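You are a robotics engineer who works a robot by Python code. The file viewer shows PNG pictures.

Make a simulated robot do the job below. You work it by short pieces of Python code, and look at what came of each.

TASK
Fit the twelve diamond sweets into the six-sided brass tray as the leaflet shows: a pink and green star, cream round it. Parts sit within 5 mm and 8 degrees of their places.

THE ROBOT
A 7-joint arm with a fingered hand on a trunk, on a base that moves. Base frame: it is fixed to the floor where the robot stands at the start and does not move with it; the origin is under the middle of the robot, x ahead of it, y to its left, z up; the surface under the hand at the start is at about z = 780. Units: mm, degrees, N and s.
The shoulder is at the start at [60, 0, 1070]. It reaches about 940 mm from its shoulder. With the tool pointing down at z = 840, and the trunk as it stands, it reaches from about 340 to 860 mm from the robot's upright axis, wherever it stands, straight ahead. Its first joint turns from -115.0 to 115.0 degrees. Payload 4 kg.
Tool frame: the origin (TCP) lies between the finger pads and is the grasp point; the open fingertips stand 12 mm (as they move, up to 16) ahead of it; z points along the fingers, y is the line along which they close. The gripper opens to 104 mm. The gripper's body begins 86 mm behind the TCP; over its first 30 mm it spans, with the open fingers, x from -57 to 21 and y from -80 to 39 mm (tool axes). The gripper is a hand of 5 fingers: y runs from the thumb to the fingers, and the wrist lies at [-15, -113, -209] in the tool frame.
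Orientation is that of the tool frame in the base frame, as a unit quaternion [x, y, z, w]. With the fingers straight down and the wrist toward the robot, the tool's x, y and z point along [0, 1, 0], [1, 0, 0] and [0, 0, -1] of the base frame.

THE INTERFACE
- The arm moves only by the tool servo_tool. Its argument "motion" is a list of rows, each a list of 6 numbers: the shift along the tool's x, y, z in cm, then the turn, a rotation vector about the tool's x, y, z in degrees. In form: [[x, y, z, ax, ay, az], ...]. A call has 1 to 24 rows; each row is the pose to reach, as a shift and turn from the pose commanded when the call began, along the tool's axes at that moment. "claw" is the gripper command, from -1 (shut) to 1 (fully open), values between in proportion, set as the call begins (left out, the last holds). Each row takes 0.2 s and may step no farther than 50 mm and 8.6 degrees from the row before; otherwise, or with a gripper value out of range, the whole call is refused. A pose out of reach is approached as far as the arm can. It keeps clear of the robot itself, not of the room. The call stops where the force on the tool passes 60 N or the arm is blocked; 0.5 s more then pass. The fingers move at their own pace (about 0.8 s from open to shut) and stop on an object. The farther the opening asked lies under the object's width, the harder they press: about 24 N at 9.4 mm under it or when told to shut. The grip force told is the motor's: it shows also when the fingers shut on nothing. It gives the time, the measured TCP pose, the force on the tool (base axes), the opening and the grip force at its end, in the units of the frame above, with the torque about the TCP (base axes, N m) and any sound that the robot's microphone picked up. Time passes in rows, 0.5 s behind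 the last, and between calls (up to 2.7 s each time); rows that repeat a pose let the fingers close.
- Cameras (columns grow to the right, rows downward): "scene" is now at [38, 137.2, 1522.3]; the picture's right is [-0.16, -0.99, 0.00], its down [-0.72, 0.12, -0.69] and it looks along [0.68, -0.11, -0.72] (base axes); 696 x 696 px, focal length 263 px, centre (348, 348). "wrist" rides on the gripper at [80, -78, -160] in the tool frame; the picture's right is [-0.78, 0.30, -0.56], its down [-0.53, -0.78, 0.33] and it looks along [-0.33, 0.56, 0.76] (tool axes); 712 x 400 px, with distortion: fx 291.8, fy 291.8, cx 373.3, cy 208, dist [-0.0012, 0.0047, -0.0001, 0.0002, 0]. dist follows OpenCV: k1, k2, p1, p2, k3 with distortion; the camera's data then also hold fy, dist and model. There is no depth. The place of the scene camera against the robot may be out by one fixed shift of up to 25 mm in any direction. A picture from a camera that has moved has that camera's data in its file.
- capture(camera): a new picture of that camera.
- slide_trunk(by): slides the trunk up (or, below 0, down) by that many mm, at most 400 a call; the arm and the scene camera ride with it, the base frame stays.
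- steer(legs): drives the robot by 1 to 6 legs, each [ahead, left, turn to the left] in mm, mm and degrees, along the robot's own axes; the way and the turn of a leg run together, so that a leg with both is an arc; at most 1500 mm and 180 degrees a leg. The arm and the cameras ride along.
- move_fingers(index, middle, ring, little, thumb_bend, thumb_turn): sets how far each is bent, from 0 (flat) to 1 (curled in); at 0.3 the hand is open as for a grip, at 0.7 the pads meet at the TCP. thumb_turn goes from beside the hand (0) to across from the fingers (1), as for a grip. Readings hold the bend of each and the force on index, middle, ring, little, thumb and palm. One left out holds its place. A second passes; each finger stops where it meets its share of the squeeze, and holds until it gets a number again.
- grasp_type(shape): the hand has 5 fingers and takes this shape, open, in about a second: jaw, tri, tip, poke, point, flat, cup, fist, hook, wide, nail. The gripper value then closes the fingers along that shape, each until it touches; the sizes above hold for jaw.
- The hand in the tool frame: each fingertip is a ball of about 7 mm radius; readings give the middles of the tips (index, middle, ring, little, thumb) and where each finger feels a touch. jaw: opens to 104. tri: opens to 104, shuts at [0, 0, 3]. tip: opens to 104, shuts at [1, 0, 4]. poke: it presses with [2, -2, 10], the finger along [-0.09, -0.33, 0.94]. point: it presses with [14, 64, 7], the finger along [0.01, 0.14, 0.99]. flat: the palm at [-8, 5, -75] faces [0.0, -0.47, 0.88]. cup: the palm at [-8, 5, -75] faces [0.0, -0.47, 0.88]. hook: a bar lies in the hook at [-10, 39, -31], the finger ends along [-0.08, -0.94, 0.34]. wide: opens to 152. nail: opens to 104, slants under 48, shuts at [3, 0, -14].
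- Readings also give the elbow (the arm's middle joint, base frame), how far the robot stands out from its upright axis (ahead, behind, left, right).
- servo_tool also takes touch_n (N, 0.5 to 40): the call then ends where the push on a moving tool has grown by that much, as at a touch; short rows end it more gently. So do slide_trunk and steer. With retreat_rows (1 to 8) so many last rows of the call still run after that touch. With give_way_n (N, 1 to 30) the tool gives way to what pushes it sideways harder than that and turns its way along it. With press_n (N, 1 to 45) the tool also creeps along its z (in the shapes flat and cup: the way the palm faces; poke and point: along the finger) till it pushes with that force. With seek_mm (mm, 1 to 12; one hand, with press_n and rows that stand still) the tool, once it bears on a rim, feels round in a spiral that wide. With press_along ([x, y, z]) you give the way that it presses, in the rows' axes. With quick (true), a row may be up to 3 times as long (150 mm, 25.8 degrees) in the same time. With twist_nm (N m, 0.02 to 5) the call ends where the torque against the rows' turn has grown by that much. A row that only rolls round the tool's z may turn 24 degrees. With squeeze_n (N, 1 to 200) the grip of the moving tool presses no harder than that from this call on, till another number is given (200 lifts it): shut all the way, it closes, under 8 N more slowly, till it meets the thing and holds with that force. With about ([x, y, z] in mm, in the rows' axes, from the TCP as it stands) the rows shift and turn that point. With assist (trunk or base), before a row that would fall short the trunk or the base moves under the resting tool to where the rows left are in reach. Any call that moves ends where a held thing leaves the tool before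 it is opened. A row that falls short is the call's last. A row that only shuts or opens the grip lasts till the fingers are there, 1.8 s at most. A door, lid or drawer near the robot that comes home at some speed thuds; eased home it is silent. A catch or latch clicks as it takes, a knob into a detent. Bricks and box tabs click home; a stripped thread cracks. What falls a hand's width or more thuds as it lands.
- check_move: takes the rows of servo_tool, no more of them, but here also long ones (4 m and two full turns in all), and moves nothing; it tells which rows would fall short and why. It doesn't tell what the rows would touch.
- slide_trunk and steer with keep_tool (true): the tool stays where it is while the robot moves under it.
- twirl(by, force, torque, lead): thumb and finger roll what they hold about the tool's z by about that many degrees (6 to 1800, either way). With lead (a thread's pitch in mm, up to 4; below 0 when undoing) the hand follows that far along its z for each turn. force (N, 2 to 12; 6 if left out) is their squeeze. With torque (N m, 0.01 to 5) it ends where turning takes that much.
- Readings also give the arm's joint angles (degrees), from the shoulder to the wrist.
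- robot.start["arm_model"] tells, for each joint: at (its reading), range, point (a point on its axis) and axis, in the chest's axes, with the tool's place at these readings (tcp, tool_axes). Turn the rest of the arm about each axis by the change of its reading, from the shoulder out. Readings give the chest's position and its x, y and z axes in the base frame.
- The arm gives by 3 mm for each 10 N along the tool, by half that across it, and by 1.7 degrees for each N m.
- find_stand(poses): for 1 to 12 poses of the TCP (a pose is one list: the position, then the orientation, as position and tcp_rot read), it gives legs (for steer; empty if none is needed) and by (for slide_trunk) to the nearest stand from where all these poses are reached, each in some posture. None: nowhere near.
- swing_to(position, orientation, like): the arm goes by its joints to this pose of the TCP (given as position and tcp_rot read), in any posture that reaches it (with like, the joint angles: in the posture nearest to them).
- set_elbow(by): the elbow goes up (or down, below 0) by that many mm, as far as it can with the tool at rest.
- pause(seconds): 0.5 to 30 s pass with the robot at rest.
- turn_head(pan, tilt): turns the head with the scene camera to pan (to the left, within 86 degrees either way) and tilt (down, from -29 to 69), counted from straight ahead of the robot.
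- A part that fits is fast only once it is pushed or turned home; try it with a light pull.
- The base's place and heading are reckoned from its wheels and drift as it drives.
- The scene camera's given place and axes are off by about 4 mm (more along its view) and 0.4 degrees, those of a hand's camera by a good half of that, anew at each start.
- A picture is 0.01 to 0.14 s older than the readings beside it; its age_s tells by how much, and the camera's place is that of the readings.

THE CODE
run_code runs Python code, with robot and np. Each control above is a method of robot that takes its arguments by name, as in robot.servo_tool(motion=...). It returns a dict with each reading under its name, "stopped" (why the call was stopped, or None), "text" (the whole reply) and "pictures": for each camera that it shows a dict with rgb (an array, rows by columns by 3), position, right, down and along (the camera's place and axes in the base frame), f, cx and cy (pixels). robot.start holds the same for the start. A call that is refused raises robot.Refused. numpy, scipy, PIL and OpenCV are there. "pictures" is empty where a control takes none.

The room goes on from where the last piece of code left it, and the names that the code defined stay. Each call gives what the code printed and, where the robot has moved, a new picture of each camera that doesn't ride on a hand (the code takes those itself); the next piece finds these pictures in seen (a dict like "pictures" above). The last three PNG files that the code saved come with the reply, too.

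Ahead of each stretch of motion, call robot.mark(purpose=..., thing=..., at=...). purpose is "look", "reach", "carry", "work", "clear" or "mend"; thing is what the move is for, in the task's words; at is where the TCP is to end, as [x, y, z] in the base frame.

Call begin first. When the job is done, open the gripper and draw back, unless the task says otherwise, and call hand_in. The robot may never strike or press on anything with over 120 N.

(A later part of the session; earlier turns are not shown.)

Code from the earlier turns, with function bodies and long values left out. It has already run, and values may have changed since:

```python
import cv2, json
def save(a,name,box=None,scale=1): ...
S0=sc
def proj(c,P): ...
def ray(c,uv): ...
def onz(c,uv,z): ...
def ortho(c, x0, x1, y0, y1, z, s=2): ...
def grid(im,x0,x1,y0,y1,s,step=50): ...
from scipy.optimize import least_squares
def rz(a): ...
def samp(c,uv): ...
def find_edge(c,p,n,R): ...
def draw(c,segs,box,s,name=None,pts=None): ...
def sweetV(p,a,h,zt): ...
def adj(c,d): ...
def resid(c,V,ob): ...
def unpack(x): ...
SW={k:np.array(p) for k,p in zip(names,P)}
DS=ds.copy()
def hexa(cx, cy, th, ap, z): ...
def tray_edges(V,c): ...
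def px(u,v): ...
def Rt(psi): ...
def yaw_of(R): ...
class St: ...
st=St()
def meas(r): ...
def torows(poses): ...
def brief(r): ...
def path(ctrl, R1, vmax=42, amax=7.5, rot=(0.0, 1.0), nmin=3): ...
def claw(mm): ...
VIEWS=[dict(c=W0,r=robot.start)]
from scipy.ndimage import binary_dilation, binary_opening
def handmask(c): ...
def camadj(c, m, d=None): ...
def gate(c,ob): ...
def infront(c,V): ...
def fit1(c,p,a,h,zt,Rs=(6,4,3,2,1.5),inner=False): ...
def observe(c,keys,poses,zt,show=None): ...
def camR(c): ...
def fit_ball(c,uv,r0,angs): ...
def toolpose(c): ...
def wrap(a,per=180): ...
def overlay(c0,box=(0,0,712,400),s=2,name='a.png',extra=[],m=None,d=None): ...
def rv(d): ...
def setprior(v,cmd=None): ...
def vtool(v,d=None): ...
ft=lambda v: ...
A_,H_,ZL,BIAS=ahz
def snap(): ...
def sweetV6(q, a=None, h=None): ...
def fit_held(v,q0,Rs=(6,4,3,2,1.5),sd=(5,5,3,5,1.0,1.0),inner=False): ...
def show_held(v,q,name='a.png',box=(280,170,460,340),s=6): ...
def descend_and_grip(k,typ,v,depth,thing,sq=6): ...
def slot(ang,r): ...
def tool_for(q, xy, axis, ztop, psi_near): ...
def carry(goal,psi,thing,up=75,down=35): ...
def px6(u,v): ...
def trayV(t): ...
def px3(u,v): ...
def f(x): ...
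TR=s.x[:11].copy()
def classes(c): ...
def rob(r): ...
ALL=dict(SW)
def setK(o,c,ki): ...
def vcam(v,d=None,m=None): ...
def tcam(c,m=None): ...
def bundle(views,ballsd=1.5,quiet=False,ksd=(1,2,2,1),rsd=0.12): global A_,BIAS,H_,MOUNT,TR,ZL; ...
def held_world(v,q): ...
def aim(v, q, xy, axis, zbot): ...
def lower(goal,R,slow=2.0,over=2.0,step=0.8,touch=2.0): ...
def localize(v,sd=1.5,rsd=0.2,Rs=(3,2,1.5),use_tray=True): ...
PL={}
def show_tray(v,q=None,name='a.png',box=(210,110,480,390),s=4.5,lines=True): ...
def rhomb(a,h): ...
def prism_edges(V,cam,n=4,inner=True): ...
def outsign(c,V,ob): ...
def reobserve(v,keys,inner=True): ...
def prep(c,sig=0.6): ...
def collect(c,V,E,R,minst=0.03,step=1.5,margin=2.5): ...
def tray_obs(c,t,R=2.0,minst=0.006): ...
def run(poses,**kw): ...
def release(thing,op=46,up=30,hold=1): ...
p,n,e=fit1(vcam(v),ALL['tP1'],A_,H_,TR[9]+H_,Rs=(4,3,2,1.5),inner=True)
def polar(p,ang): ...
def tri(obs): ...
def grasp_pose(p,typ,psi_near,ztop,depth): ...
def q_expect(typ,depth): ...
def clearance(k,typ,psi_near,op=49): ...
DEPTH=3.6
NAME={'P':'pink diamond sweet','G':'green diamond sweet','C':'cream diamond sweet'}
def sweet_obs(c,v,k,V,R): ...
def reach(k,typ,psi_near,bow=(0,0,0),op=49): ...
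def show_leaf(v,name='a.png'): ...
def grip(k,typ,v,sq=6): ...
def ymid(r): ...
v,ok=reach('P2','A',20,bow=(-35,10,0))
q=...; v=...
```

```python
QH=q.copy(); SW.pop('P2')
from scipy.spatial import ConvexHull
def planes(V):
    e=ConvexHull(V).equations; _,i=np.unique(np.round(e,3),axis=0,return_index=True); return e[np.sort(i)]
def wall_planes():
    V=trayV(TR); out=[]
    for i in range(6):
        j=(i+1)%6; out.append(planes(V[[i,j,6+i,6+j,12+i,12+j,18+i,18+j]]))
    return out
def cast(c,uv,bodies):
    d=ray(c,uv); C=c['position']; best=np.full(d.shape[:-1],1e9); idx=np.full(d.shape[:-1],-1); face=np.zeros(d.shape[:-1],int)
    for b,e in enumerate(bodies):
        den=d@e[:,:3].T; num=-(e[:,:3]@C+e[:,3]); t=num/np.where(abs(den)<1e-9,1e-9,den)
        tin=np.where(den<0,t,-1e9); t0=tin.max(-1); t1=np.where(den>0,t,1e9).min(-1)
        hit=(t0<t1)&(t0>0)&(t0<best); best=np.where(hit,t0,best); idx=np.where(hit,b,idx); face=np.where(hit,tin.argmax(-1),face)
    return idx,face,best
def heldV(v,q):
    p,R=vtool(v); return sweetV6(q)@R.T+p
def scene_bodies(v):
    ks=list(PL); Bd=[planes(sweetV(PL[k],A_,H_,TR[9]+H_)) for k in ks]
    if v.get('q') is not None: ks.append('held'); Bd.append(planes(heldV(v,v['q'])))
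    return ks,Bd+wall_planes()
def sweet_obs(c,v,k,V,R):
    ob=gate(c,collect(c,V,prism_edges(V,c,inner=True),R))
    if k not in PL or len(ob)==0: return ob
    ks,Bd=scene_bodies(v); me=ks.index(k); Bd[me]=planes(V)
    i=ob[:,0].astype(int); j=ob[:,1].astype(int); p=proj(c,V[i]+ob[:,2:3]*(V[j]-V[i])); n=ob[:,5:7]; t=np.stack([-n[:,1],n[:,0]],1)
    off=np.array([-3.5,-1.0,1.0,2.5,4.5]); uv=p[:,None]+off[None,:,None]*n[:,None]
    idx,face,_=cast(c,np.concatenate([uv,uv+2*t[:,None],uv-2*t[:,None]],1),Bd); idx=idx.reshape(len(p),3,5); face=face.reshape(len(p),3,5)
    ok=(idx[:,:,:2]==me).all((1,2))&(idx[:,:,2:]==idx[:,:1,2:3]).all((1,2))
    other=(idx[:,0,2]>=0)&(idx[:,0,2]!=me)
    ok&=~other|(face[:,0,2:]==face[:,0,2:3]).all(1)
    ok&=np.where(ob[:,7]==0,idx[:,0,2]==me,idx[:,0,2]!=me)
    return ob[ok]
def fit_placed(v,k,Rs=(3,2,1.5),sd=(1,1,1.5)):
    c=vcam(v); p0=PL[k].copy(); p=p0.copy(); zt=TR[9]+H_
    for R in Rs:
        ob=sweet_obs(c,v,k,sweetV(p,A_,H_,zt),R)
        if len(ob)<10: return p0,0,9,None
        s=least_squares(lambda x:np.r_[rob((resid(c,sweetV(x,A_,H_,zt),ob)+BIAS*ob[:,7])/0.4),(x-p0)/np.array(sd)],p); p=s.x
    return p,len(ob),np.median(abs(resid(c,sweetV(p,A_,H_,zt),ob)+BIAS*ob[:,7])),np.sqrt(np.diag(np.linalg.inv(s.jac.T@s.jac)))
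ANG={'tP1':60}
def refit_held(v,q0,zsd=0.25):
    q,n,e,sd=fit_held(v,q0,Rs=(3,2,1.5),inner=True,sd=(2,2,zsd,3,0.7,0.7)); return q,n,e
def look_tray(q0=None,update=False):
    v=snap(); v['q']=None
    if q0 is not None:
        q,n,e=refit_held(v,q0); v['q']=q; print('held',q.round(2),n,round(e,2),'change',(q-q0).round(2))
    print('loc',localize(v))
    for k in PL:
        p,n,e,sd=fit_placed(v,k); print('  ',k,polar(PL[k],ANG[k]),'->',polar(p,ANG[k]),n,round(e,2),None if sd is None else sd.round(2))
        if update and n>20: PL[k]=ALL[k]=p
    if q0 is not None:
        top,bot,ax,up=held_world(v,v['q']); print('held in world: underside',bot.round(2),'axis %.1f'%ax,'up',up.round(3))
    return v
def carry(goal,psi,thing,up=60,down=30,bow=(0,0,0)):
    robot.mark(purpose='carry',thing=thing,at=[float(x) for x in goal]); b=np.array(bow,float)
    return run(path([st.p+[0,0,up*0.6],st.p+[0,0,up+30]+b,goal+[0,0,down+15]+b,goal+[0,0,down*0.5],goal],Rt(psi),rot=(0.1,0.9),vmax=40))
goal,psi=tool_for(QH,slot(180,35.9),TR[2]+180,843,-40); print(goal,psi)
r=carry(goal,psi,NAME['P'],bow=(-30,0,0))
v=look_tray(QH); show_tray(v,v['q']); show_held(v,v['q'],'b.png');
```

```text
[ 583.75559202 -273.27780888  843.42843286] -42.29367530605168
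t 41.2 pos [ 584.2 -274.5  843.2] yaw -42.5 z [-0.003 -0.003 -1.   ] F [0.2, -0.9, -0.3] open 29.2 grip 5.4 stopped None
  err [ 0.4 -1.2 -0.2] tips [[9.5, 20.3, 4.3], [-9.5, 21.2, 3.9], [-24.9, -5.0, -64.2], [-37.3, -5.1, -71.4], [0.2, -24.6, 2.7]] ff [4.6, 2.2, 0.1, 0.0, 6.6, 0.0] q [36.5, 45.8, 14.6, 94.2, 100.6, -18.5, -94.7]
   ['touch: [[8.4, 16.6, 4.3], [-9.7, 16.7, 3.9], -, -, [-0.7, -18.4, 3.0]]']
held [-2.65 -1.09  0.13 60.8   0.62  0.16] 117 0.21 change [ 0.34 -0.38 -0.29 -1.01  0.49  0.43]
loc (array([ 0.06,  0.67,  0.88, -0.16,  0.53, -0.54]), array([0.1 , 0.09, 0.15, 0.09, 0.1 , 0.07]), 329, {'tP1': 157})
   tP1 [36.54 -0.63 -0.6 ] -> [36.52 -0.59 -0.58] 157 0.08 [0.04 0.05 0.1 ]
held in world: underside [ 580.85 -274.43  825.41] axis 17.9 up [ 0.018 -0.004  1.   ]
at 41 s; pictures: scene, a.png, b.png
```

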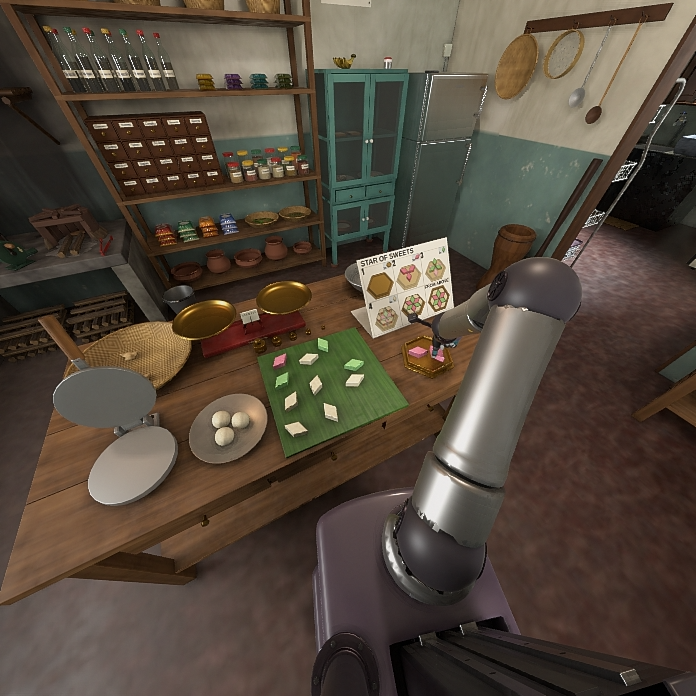

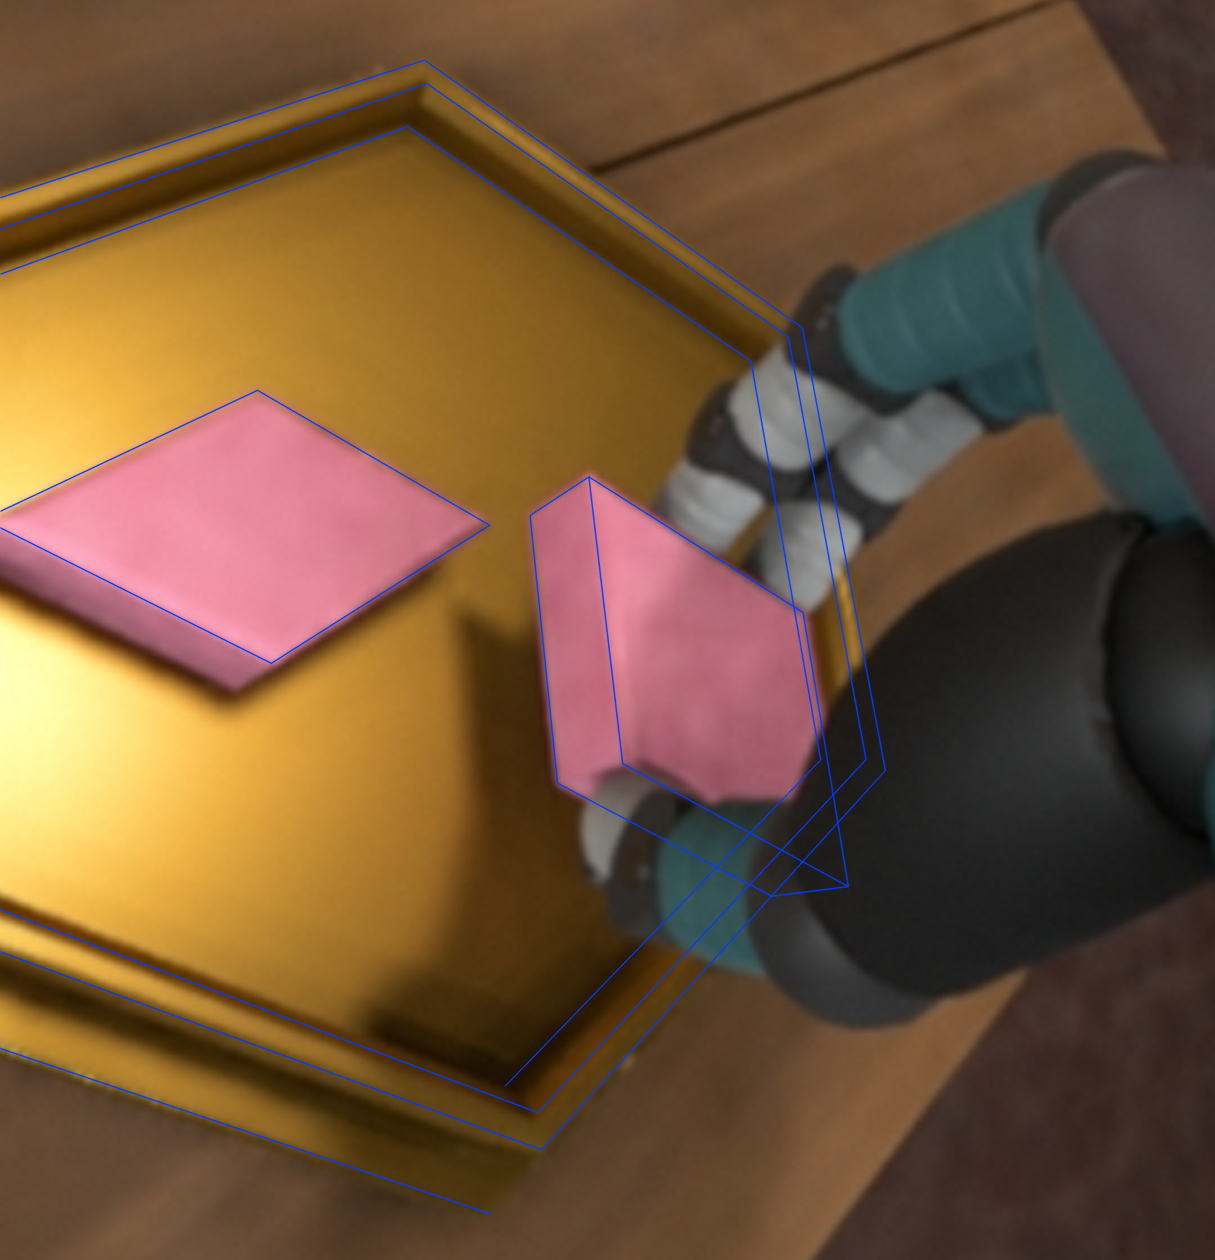

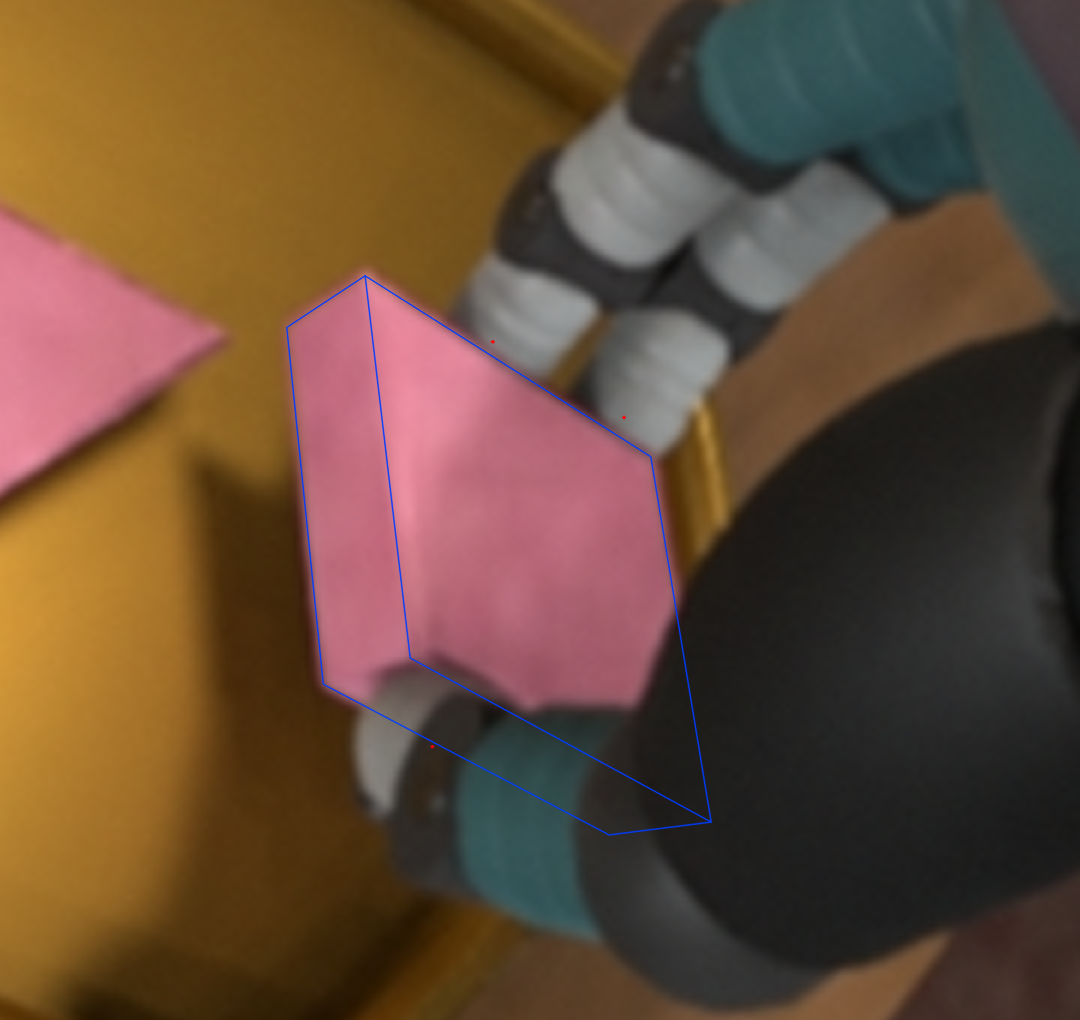

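```python
print(len(VIEWS)); V13=v
def tobs(v,keys):
    c=vcam(v); v['o']={}
    for k in keys:
        ob=sweet_obs(c,v,k,sweetV(ALL[k],A_,H_,TR[9]+H_),1.8)
        if len(ob)>20: v['o'][k]=(ALL[k],ob,0)
ALL['P3']=fit1(vcam(VIEWS[10]),ALL['P3'],A_,H_,ZL+H_,Rs=(9,6,4,3,2),inner=True)[0]; print('P3',ALL['P3'])
# the floor edge in the picture gets a height of its own; TR[9] stays the floor on which the sweets stand
def trayV(t):
    cx,cy,th,ai,ait,aot,ao,ab,zb,zf,zt=t[:11]
    return np.vstack([hexa(cx,cy,th,ait,zt),hexa(cx,cy,th,ai,t[11]),hexa(cx,cy,th,aot,zt),hexa(cx,cy,th,ao,zb),hexa(cx,cy,th,ab,zb)])
TR=np.r_[TR[:11],797.5]
for itn in range(2):
    reobserve(VIEWS[10],['P2','G2','C2']); reobserve(VIEWS[11],['P2','G2','C2']) if itn else VIEWS[11].update(d=VIEWS[12]['d'].copy())
    tobs(VIEWS[9],['tP1']); tobs(VIEWS[13],['tP1'])
    for i in(0,3,4,6,7,8,9,13): VIEWS[i]['to']=tray_obs(vcam(VIEWS[i]),TR)
    VIEWS[10].pop('to',None); VIEWS[11].pop('to',None)
    VS=[VIEWS[i] for i in(0,1,2,3,4,6,7,8,9,10,13)]
    bundle(VS,ksd=(1,2,2,1),quiet=itn==0,rsd=0.15)
    PL['tP1']=ALL['tP1'].copy()
print(polar(PL['tP1'],60))
q,n,e=refit_held(V13,QH); V13['q']=q; print(q.round(2),n,e,held_world(V13,q))
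q8,n,e=refit_held(VIEWS[8],np.array([4,-1,0,-60,0,0.]),zsd=1); print(q8.round(2),held_world(VIEWS[8],q8))
V=trayV(TR); c=vcam(V13); draw(c,[(V[a],V[b]) for a,b,_ in tray_edges(V,c)],(130,100,430,400),4.5,'a.png',pts=V13['to'][:,3:5]);
```

```text
14
P3 [659.32860528 271.35843243 -38.12370231]
cost 836.1 a,h,z,bias [ 40.48  18.87 794.98  -0.17] [0.07 0.06 0.65 0.03] 
mount [-0.83  2.54  4.58 -0.38  0.17 -0.27 -0.57 -0.89  0.68 -0.23] [0.42 0.42 0.68 0.08 0.08 0.08 0.11 0.36 0.21 0.06] med 0.095 b [ 0.1  0.1 -1.3  0.7 -1.7  0.9  1.3 -0.1 -0.3 -0.9 -0. ]
tray [ 615.02 -262.9    19.56   71.89   75.37   78.66   79.21   87.99  786.89  796.45  806.64  797.06] [0.42 0.48 0.12 0.21 0.16 0.15 0.16 0.17 0.67 0.67 0.67 0.71]
[[ 0.95  0.33 -0.64  0.13 -0.02  0.05]
 [ 0.41 -0.24  0.22  0.14  0.28 -0.12]
 [ 0.64  0.09  0.52  0.27  0.14 -0.07]
 [-0.43  0.72  0.2  -0.06 -0.28 -0.02]
 [-0.75  0.44  0.38 -0.07 -0.23 -0.01]
 [ 0.45 -0.42 -0.71 -0.09  0.24 -0.02]
 [-0.22 -0.99 -0.47 -0.05  0.23 -0.03]
 [ 0.65 -0.44  0.04 -0.09  0.19  0.05]
 [-0.66 -0.05 -0.5  -0.17  0.11  0.19]
 [-0.46  0.4   0.98 -0.   -0.06  0.16]
 [-0.32  0.2   0.19 -0.04  0.13 -0.25]]
[36.09 -0.36 -0.43]
[-2.66 -1.04  0.13 60.81  0.52  0.12] 114 0.1987064552680336 (array([ 580.83102143, -275.05081964,  843.52673449]), array([ 580.64676351, -274.95968186,  824.65894531]), np.float64(18.19454716840199), array([ 0.00976516, -0.00483005,  0.99994065]))
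[  3.97  -0.99  -0.27 -60.     0.07   0.85] (array([ 622.14323174, -227.80223806,  815.40244478]), array([ 622.22174404, -227.64666388,  796.53434053]), np.float64(-100.87449885216223), array([-0.00416093, -0.008245  ,  0.99995735]))
at 41 s; pictures: a.png
```

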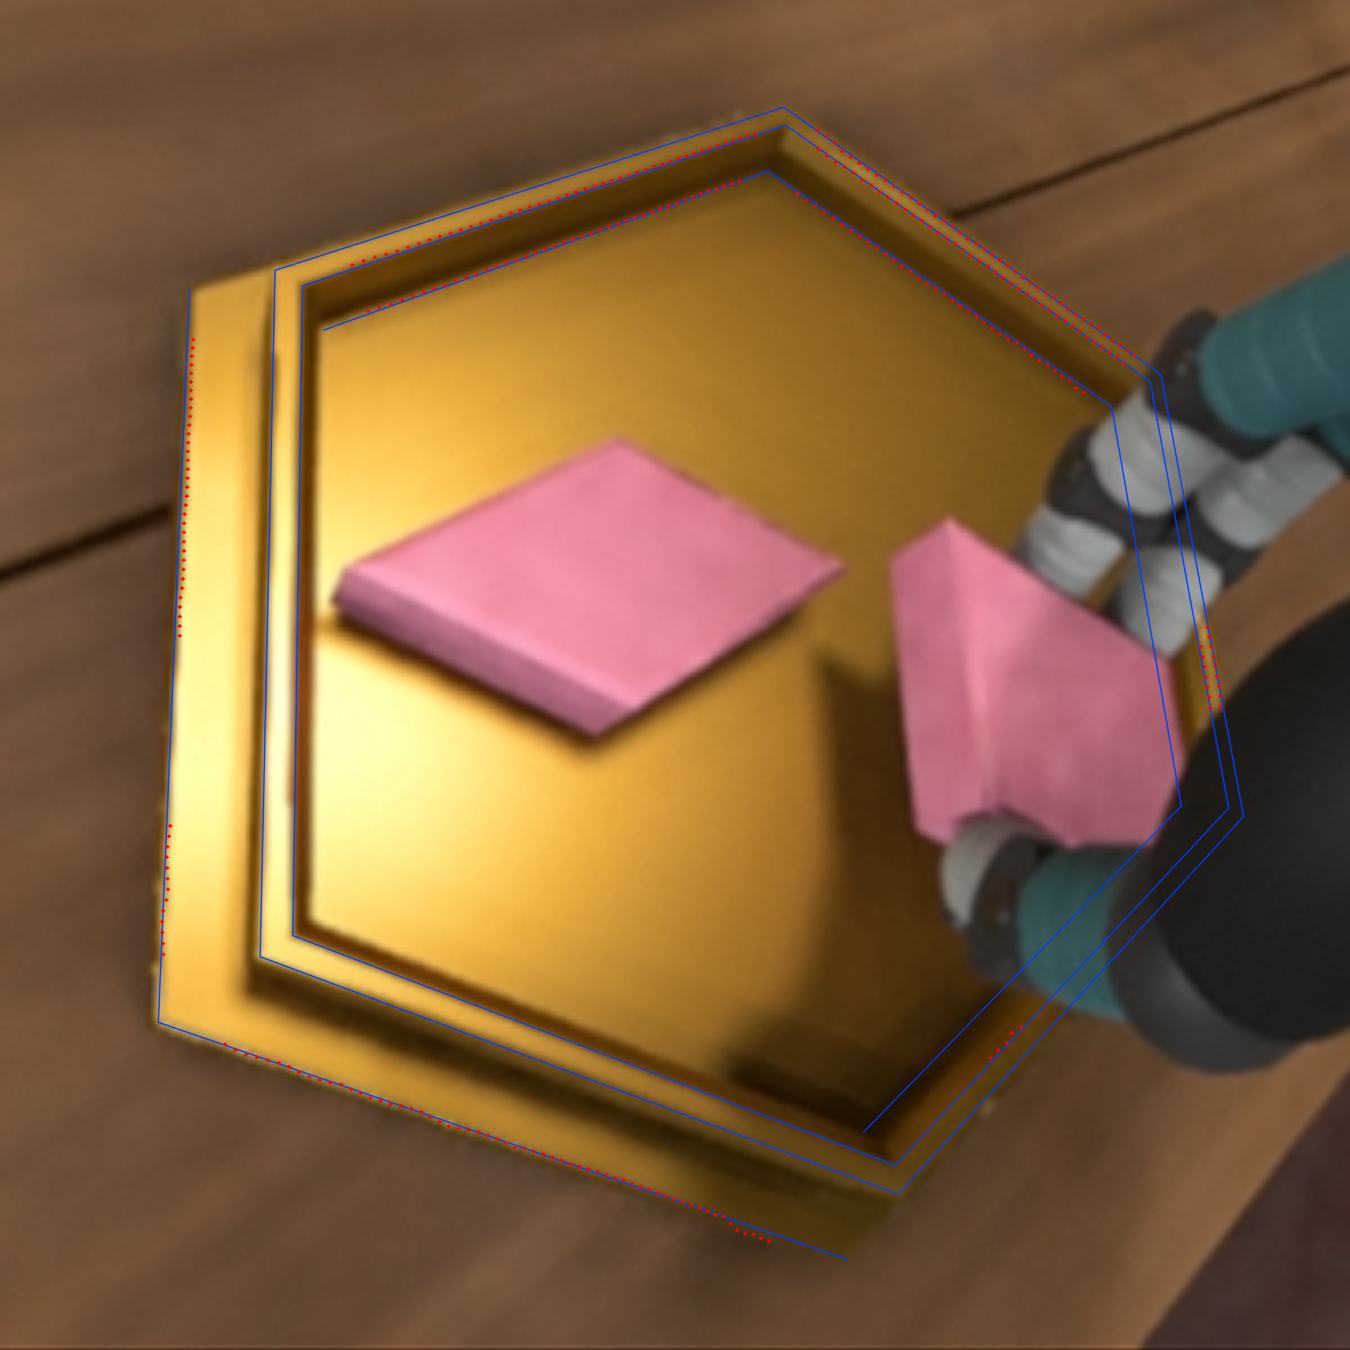

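```python
import inspect
def tray_obs(c,t,R=2.0,minst=0.006):
    V=trayV(t); C=c['position']; ctr=V[:6].mean(0); out=[]; H,Wd=c['rgb'].shape[:2]
    rgb=c['rgb'].astype(int); sat=(rgb[...,0]>250)
    bad=handmask(c)|(classes(c)['any']&~binary_dilation(sat,iterations=4))
    for i in range(6):
        j=(i+1)%6; m=(V[i]+V[j])/2; n3=(m-ctr)/np.linalg.norm(m-ctr); w=C-m; o=np.dot(n3,w)/w[2]
        L=[]
        if o<0.15: L+=[(0,1)]
        if o<-0.25: L+=[(1,-1)]
        if o<-0.65: L+=[(2,0)]
        if o>0.15: L+=[(2,-1),(3,1)]
        if o>-0.25: L+=[(4,-1)]
        for ring,pol in L:
            a,b=6*ring+i,6*ring+j; A,Bq=proj(c,V[a]),proj(c,V[b]); Lp=np.linalg.norm(Bq-A)
            if Lp>900: continue
            ts=np.linspace(0.08,0.92,max(3,int(Lp/2.5))); P3=V[a]+ts[:,None]*(V[b]-V[a]); p=proj(c,P3)
            d=(Bq-A)/Lp; n=np.array([d[1],-d[0]])
            if np.dot(proj(c,P3[0]+n3)-p[0],n)<0: n=-n
            tt=np.arange(-R-1,R+1.01,0.25); v=samp(c,p[:,None]+tt[None,:,None]*n)
            dv=v[:,4:]-v[:,:-4]; tc=tt[2:-2]
            g=np.linalg.norm(dv,axis=-1) if pol==0 else np.clip(pol*(dv[...,0]+dv[...,1])/1.414,0,None)
            for s_,pp,gg in zip(ts,p,g):
                k=np.argmax(gg*np.exp(-0.5*(tc/(1.2*R))**2))
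                while k+1<len(tc) and gg[k+1]>gg[k]: k+=1
                while k>0 and gg[k-1]>gg[k]: k-=1
                if k==0 or k==len(tc)-1 or gg[k]<minst: continue
                lo,hi=max(k-4,0),min(k+5,len(tc)); ww=np.clip(gg[lo:hi]-0.75*gg[k],0,None); q=pp+n*(ww*tc[lo:hi]).sum()/ww.sum()
                if 3<q[0]<Wd-4 and 3<q[1]<H-4 and not bad[int(round(q[1])),int(round(q[0]))]: out.append((a,b,s_,q[0],q[1],n[0],n[1]))
    return np.array(out).reshape(-1,7)
print(localize(V13)); QH=V13['q'].copy(); print(held_world(V13,QH))
goal,R=aim(V13,QH,slot(180,35.9),TR[2]+180,TR[9]); print(goal-st.p,yaw_of(R)-yaw_of(st.R))
robot.mark(purpose='carry',thing=NAME['P'],at=[float(x) for x in goal])
r=lower(goal,R,slow=2.0,over=1.2,touch=2.5)
v=look_tray(QH); top,bot,ax,up=held_world(v,v['q']); print(polar(np.r_[(top+bot)[:2]/2,ax],180))
show_tray(v,v['q'],box=(130,100,460,400),s=4);
```

```text
(array([-0.25, -0.03,  0.06,  0.03,  0.16, -0.19]), array([0.09, 0.08, 0.14, 0.08, 0.09, 0.05]), 464, {'tP1': 159})
(array([ 580.90547009, -275.27463511,  843.40288069]), array([ 580.71081918, -275.16104701,  824.53531767]), np.float64(18.25539880659338), array([ 0.01031596, -0.00601986,  0.99992867]))
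[  0.35708775   0.36068484 -28.08191098] 1.302825039086315
t 43.7 pos [ 584.3 -272.5  815.7] yaw -41.2 z [-0.005 -0.004 -1.   ] F [-0.2, -0.8, -0.3] open 29.2 grip 6.2 stopped None
  err [0.2 0.4 1.6] tips [[9.5, 20.3, 4.3], [-9.5, 21.2, 3.9], [-24.9, -5.0, -64.2], [-37.3, -5.1, -71.4], [0.2, -24.6, 2.7]] ff [4.5, 2.1, 0.0, 0.1, 6.5, 0.0] q [33.7, 48.9, 10.6, 93.9, 92.3, -15.2, -85.7]
   ['touch: [[9.5, 15.5, 3.9], [-9.5, 15.5, 4.6], -, -, [0.2, -19.4, 2.7]]']
held [-2.6  -1.17 -0.1  60.78  0.94  0.37] 112 0.13 change [ 0.07 -0.13 -0.23 -0.03  0.42  0.25]
loc (array([-0.83, -0.16, -0.1 ,  0.11,  0.2 , -0.16]), array([0.06, 0.05, 0.11, 0.07, 0.08, 0.05]), 508, {'tP1': 176})
   tP1 [36.09 -0.36 -0.43] -> [35.95 -0.35 -0.45] 176 0.14 [0.03 0.04 0.09]
held in world: underside [ 580.36 -273.89  796.14] axis 19.5 up [ 0.014 -0.015  1.   ]
[36.26 -1.07 -0.07]
at 44 s; pictures: scene, a.png
```

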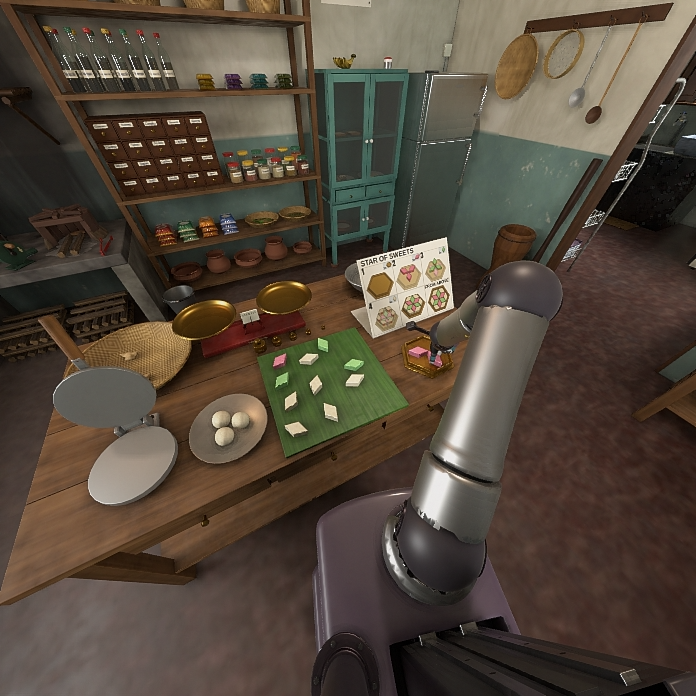

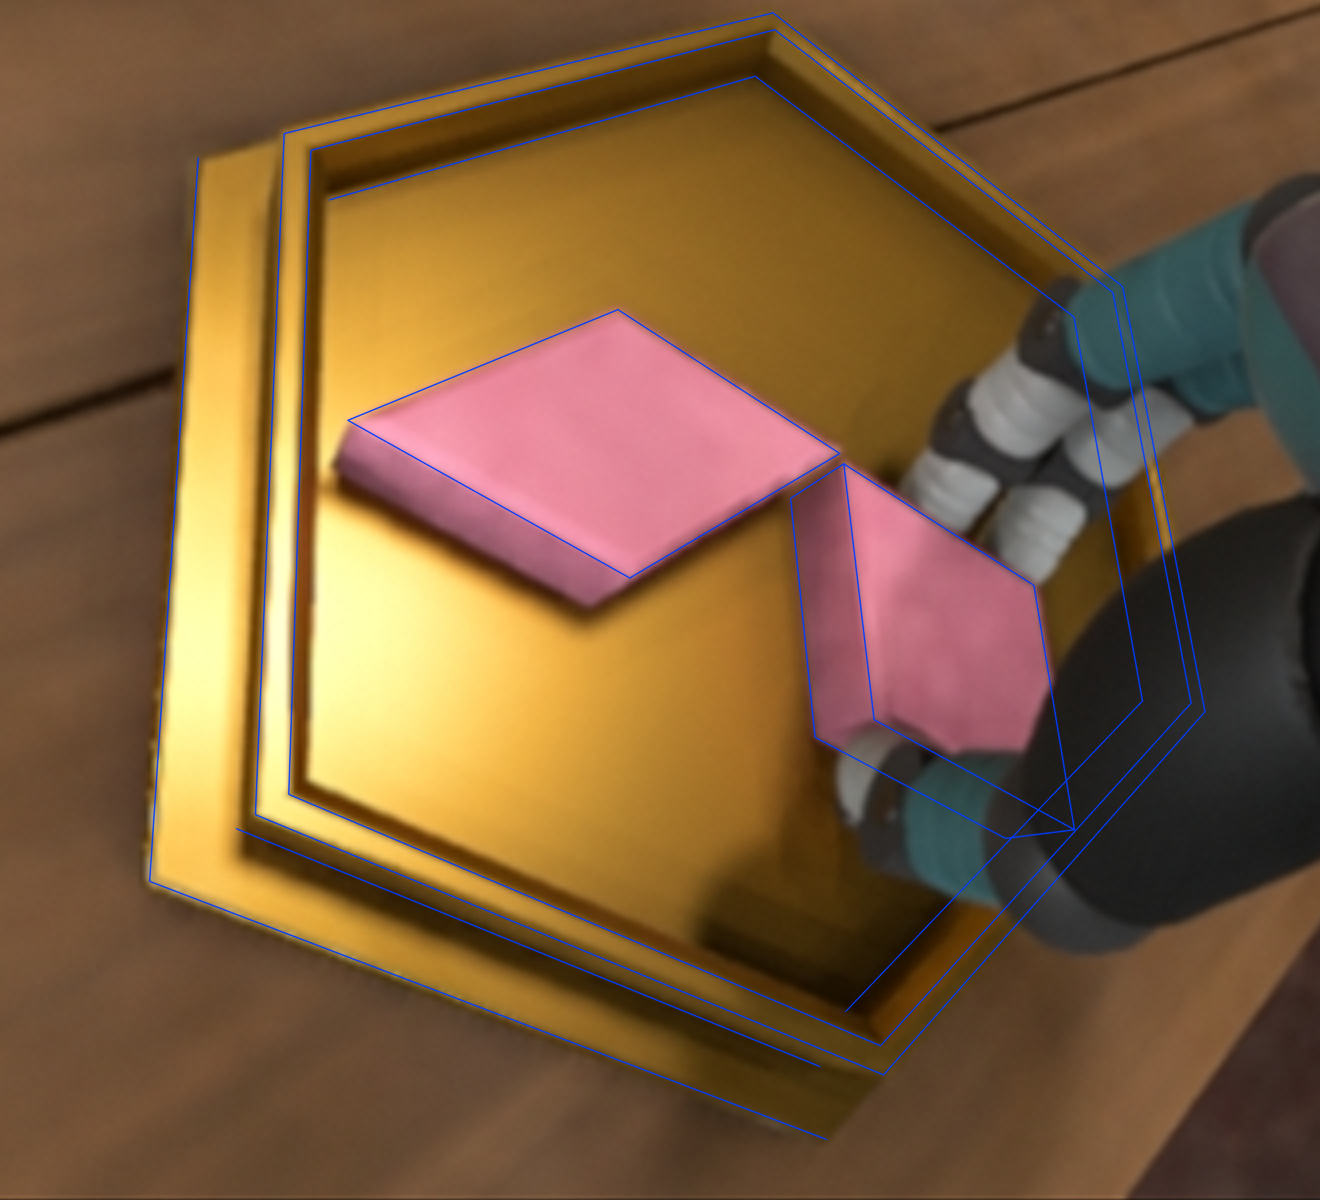

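```python
def nudge(v,xy,axis,dz=0,gain=1.0,thing='',touch=None):
    top,bot,ax,up=held_world(v,v['q']); d=(np.array(xy)-(top+bot)[:2]/2)*gain
    Rn=rz(wrap(axis-ax))@st.R; g=st.p+np.r_[d,dz]
    robot.mark(purpose='carry',thing=thing,at=[float(x) for x in g])
    return run([(g,Rn)],**({'touch_n':touch} if touch else {}))
QH=v['q'].copy()
r=nudge(v,slot(180,35.9),TR[2]+180,dz=-0.2,thing=NAME['P'])
r=release(NAME['P'],49)
ANG['tP2']=180; PL['tP2']=ALL['tP2']=np.r_[slot(180,36.0),TR[2]+180]
v=look_tray(update=True); show_tray(v,box=(130,100,460,400),s=4);
```

```text
t 44.4 pos [ 583.9 -274.6  816. ] yaw -41.2 z [-0.005 -0.004 -1.   ] F [0.3, 0.3, -0.6] open 29.2 grip 6.5 stopped None
  err [-0.9 -0.8  2.1] tips [[9.5, 20.3, 4.3], [-9.5, 21.2, 3.9], [-24.9, -5.0, -64.2], [-37.3, -5.1, -71.4], [0.2, -24.6, 2.7]] ff [4.5, 2.2, 0.1, 0.0, 6.5, 0.0] q [34.0, 49.0, 10.8, 93.6, 92.8, -15.3, -86.4]
   ['touch: [[8.6, 15.7, 4.6], [-8.8, 15.5, 3.6], -, -, [0.1, -19.1, 3.2]]']
t 46.6 pos [ 585.4 -274.5  844.5] yaw -40.8 z [-0.005 -0.004 -1.   ] F [0.2, -0.4, 0.1] open 49.2 grip 0.0 stopped None
  err [ 0.6 -0.7  0.6] tips [[8.7, 30.4, 4.1], [-9.1, 32.7, 3.7], [-24.4, -6.5, -54.3], [-35.6, -8.2, -61.6], [0.7, -33.4, 2.7]] ff [0.0, 0.1, 0.0, 0.1, 0.0, 0.0] q [37.5, 46.0, 15.7, 93.8, 101.2, -18.2, -97.3]
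loc (array([-0.08,  0.13, -0.64,  0.04,  0.16, -0.15]), array([0.07, 0.07, 0.09, 0.07, 0.07, 0.04]), 471, {'tP1': 155, 'tP2': 144})
   tP1 [36.09 -0.36 -0.43] -> [35.98 -0.31 -0.63] 156 0.12 [0.04 0.05 0.12]
   tP2 [36. -0.  0.] -> [35.94  0.09  0.39] 144 0.21 [0.07 0.05 0.19]
at 47 s; pictures: scene, a.png
```

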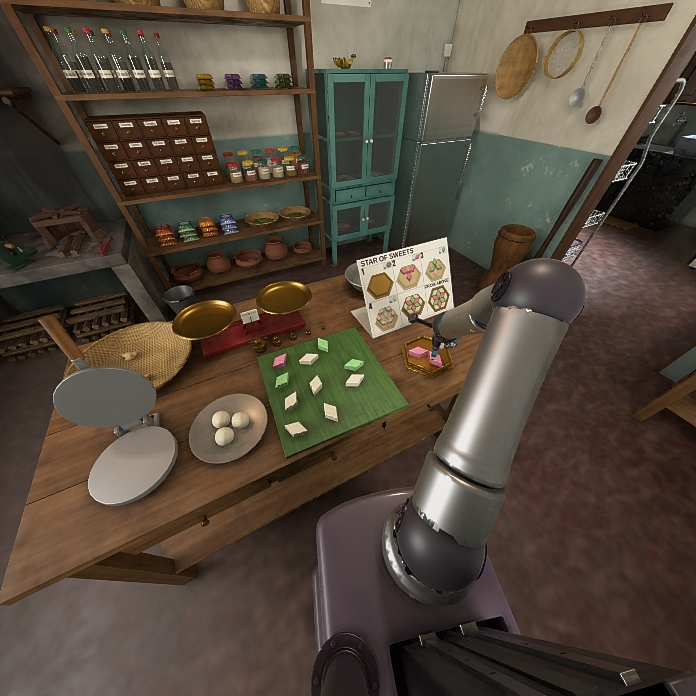

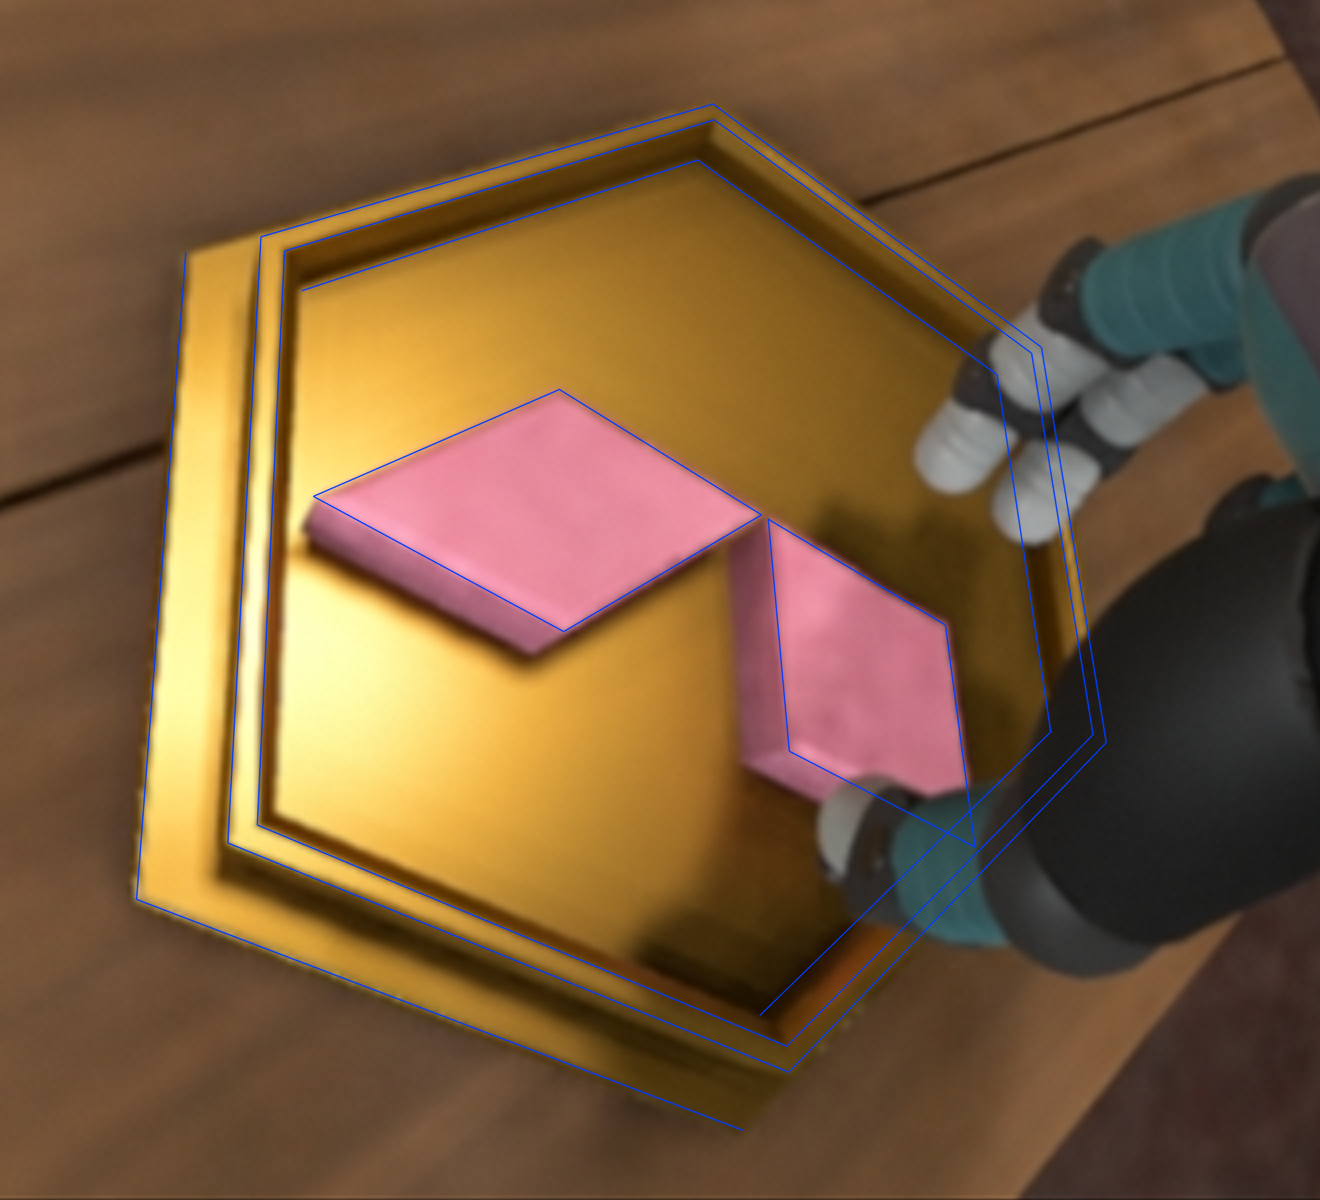

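```python
for k in SW: SW[k]=ALL[k].copy()
SW['G3'][:2]+=[-4,-3]
v,ok=reach('P3','B',20,bow=(-10,0,0)); show_leaf(v)
if ok: v,q=grip('P3','B',v)
```

```text
t 51.1 pos [661.2 268.2 844.4] yaw 22.0 z [ 0.  0. -1.] F [-0.3, 0.3, -0.4] open 49.2 grip 0.1 stopped None
  err [-0.5  0.2  0.3] tips [[8.7, 30.4, 4.1], [-9.1, 32.7, 3.7], [-24.4, -6.5, -54.3], [-35.6, -8.2, -61.6], [0.7, -33.4, 2.7]] ff [0.0, 0.0, 0.1, 0.1, 0.0, 0.1] q [1.4, 59.8, 40.3, 78.4, 103.4, -27.0, -127.3]
loc (array([-0.97, -1.69, -1.36,  0.23,  0.02,  0.45]), array([0.14, 0.09, 0.26, 0.08, 0.1 , 0.04]), 0, {'G2': 131, 'G3': 64, 'C2': 112, 'P3': 130})
target [ 0.06  0.76 -0.48] 135 0.24 ok True
t 52.7 pos [662.4 269.2 816.7] yaw 21.0 z [-0.003 -0.001 -1.   ] F [0.0, -0.2, 0.1] open 49.2 grip 0.1 stopped None
  err [-0.7 -1.1  1.7] tips [[8.7, 30.4, 4.1], [-9.1, 32.7, 3.7], [-24.4, -6.5, -54.3], [-35.6, -8.2, -61.6], [0.7, -33.4, 2.7]] ff [0.0, 0.0, 0.1, 0.0, 0.0, 0.0] q [-1.7, 61.7, 35.5, 77.6, 101.0, -24.2, -122.1]
before closing [  3.2   1.2   2.9 -59.2   0.4   0. ] 148 0.18
t 54.3 pos [662.2 269.2 816.4] yaw 21.0 z [-0.001 -0.002 -1.   ] F [-0.4, 0.5, 0.2] open 31.8 grip 6.3 stopped None
  err [-0.9 -1.1  1.4] tips [[8.2, 22.8, 3.8], [-7.7, 22.1, 3.9], [-25.1, -7.0, -59.8], [-36.0, -6.1, -66.0], [0.3, -24.4, 3.4]] ff [2.7, 3.1, 0.0, 0.0, 5.7, 0.0] q [-1.7, 61.7, 35.5, 77.6, 101.0, -24.2, -122.0]
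   ['touch: [[9.2, 17.2, 3.9], [-7.7, 17.6, 4.4], -, -, [0.2, -18.0, 2.7]]']
loc (array([ 0.08, -0.53, -3.02, -0.3 ,  0.02, -0.19]), array([0.12, 0.09, 0.24, 0.07, 0.11, 0.04]), 0, {'G2': 68, 'G3': 70, 'C2': 106, 'P3': 96})
zs -1.08 held [  4.42  -0.69  -0.57 -60.67   0.32  -0.13] 101 0.21 finger mid -0.97
at 54 s; pictures: scene, a.png, b.png
```

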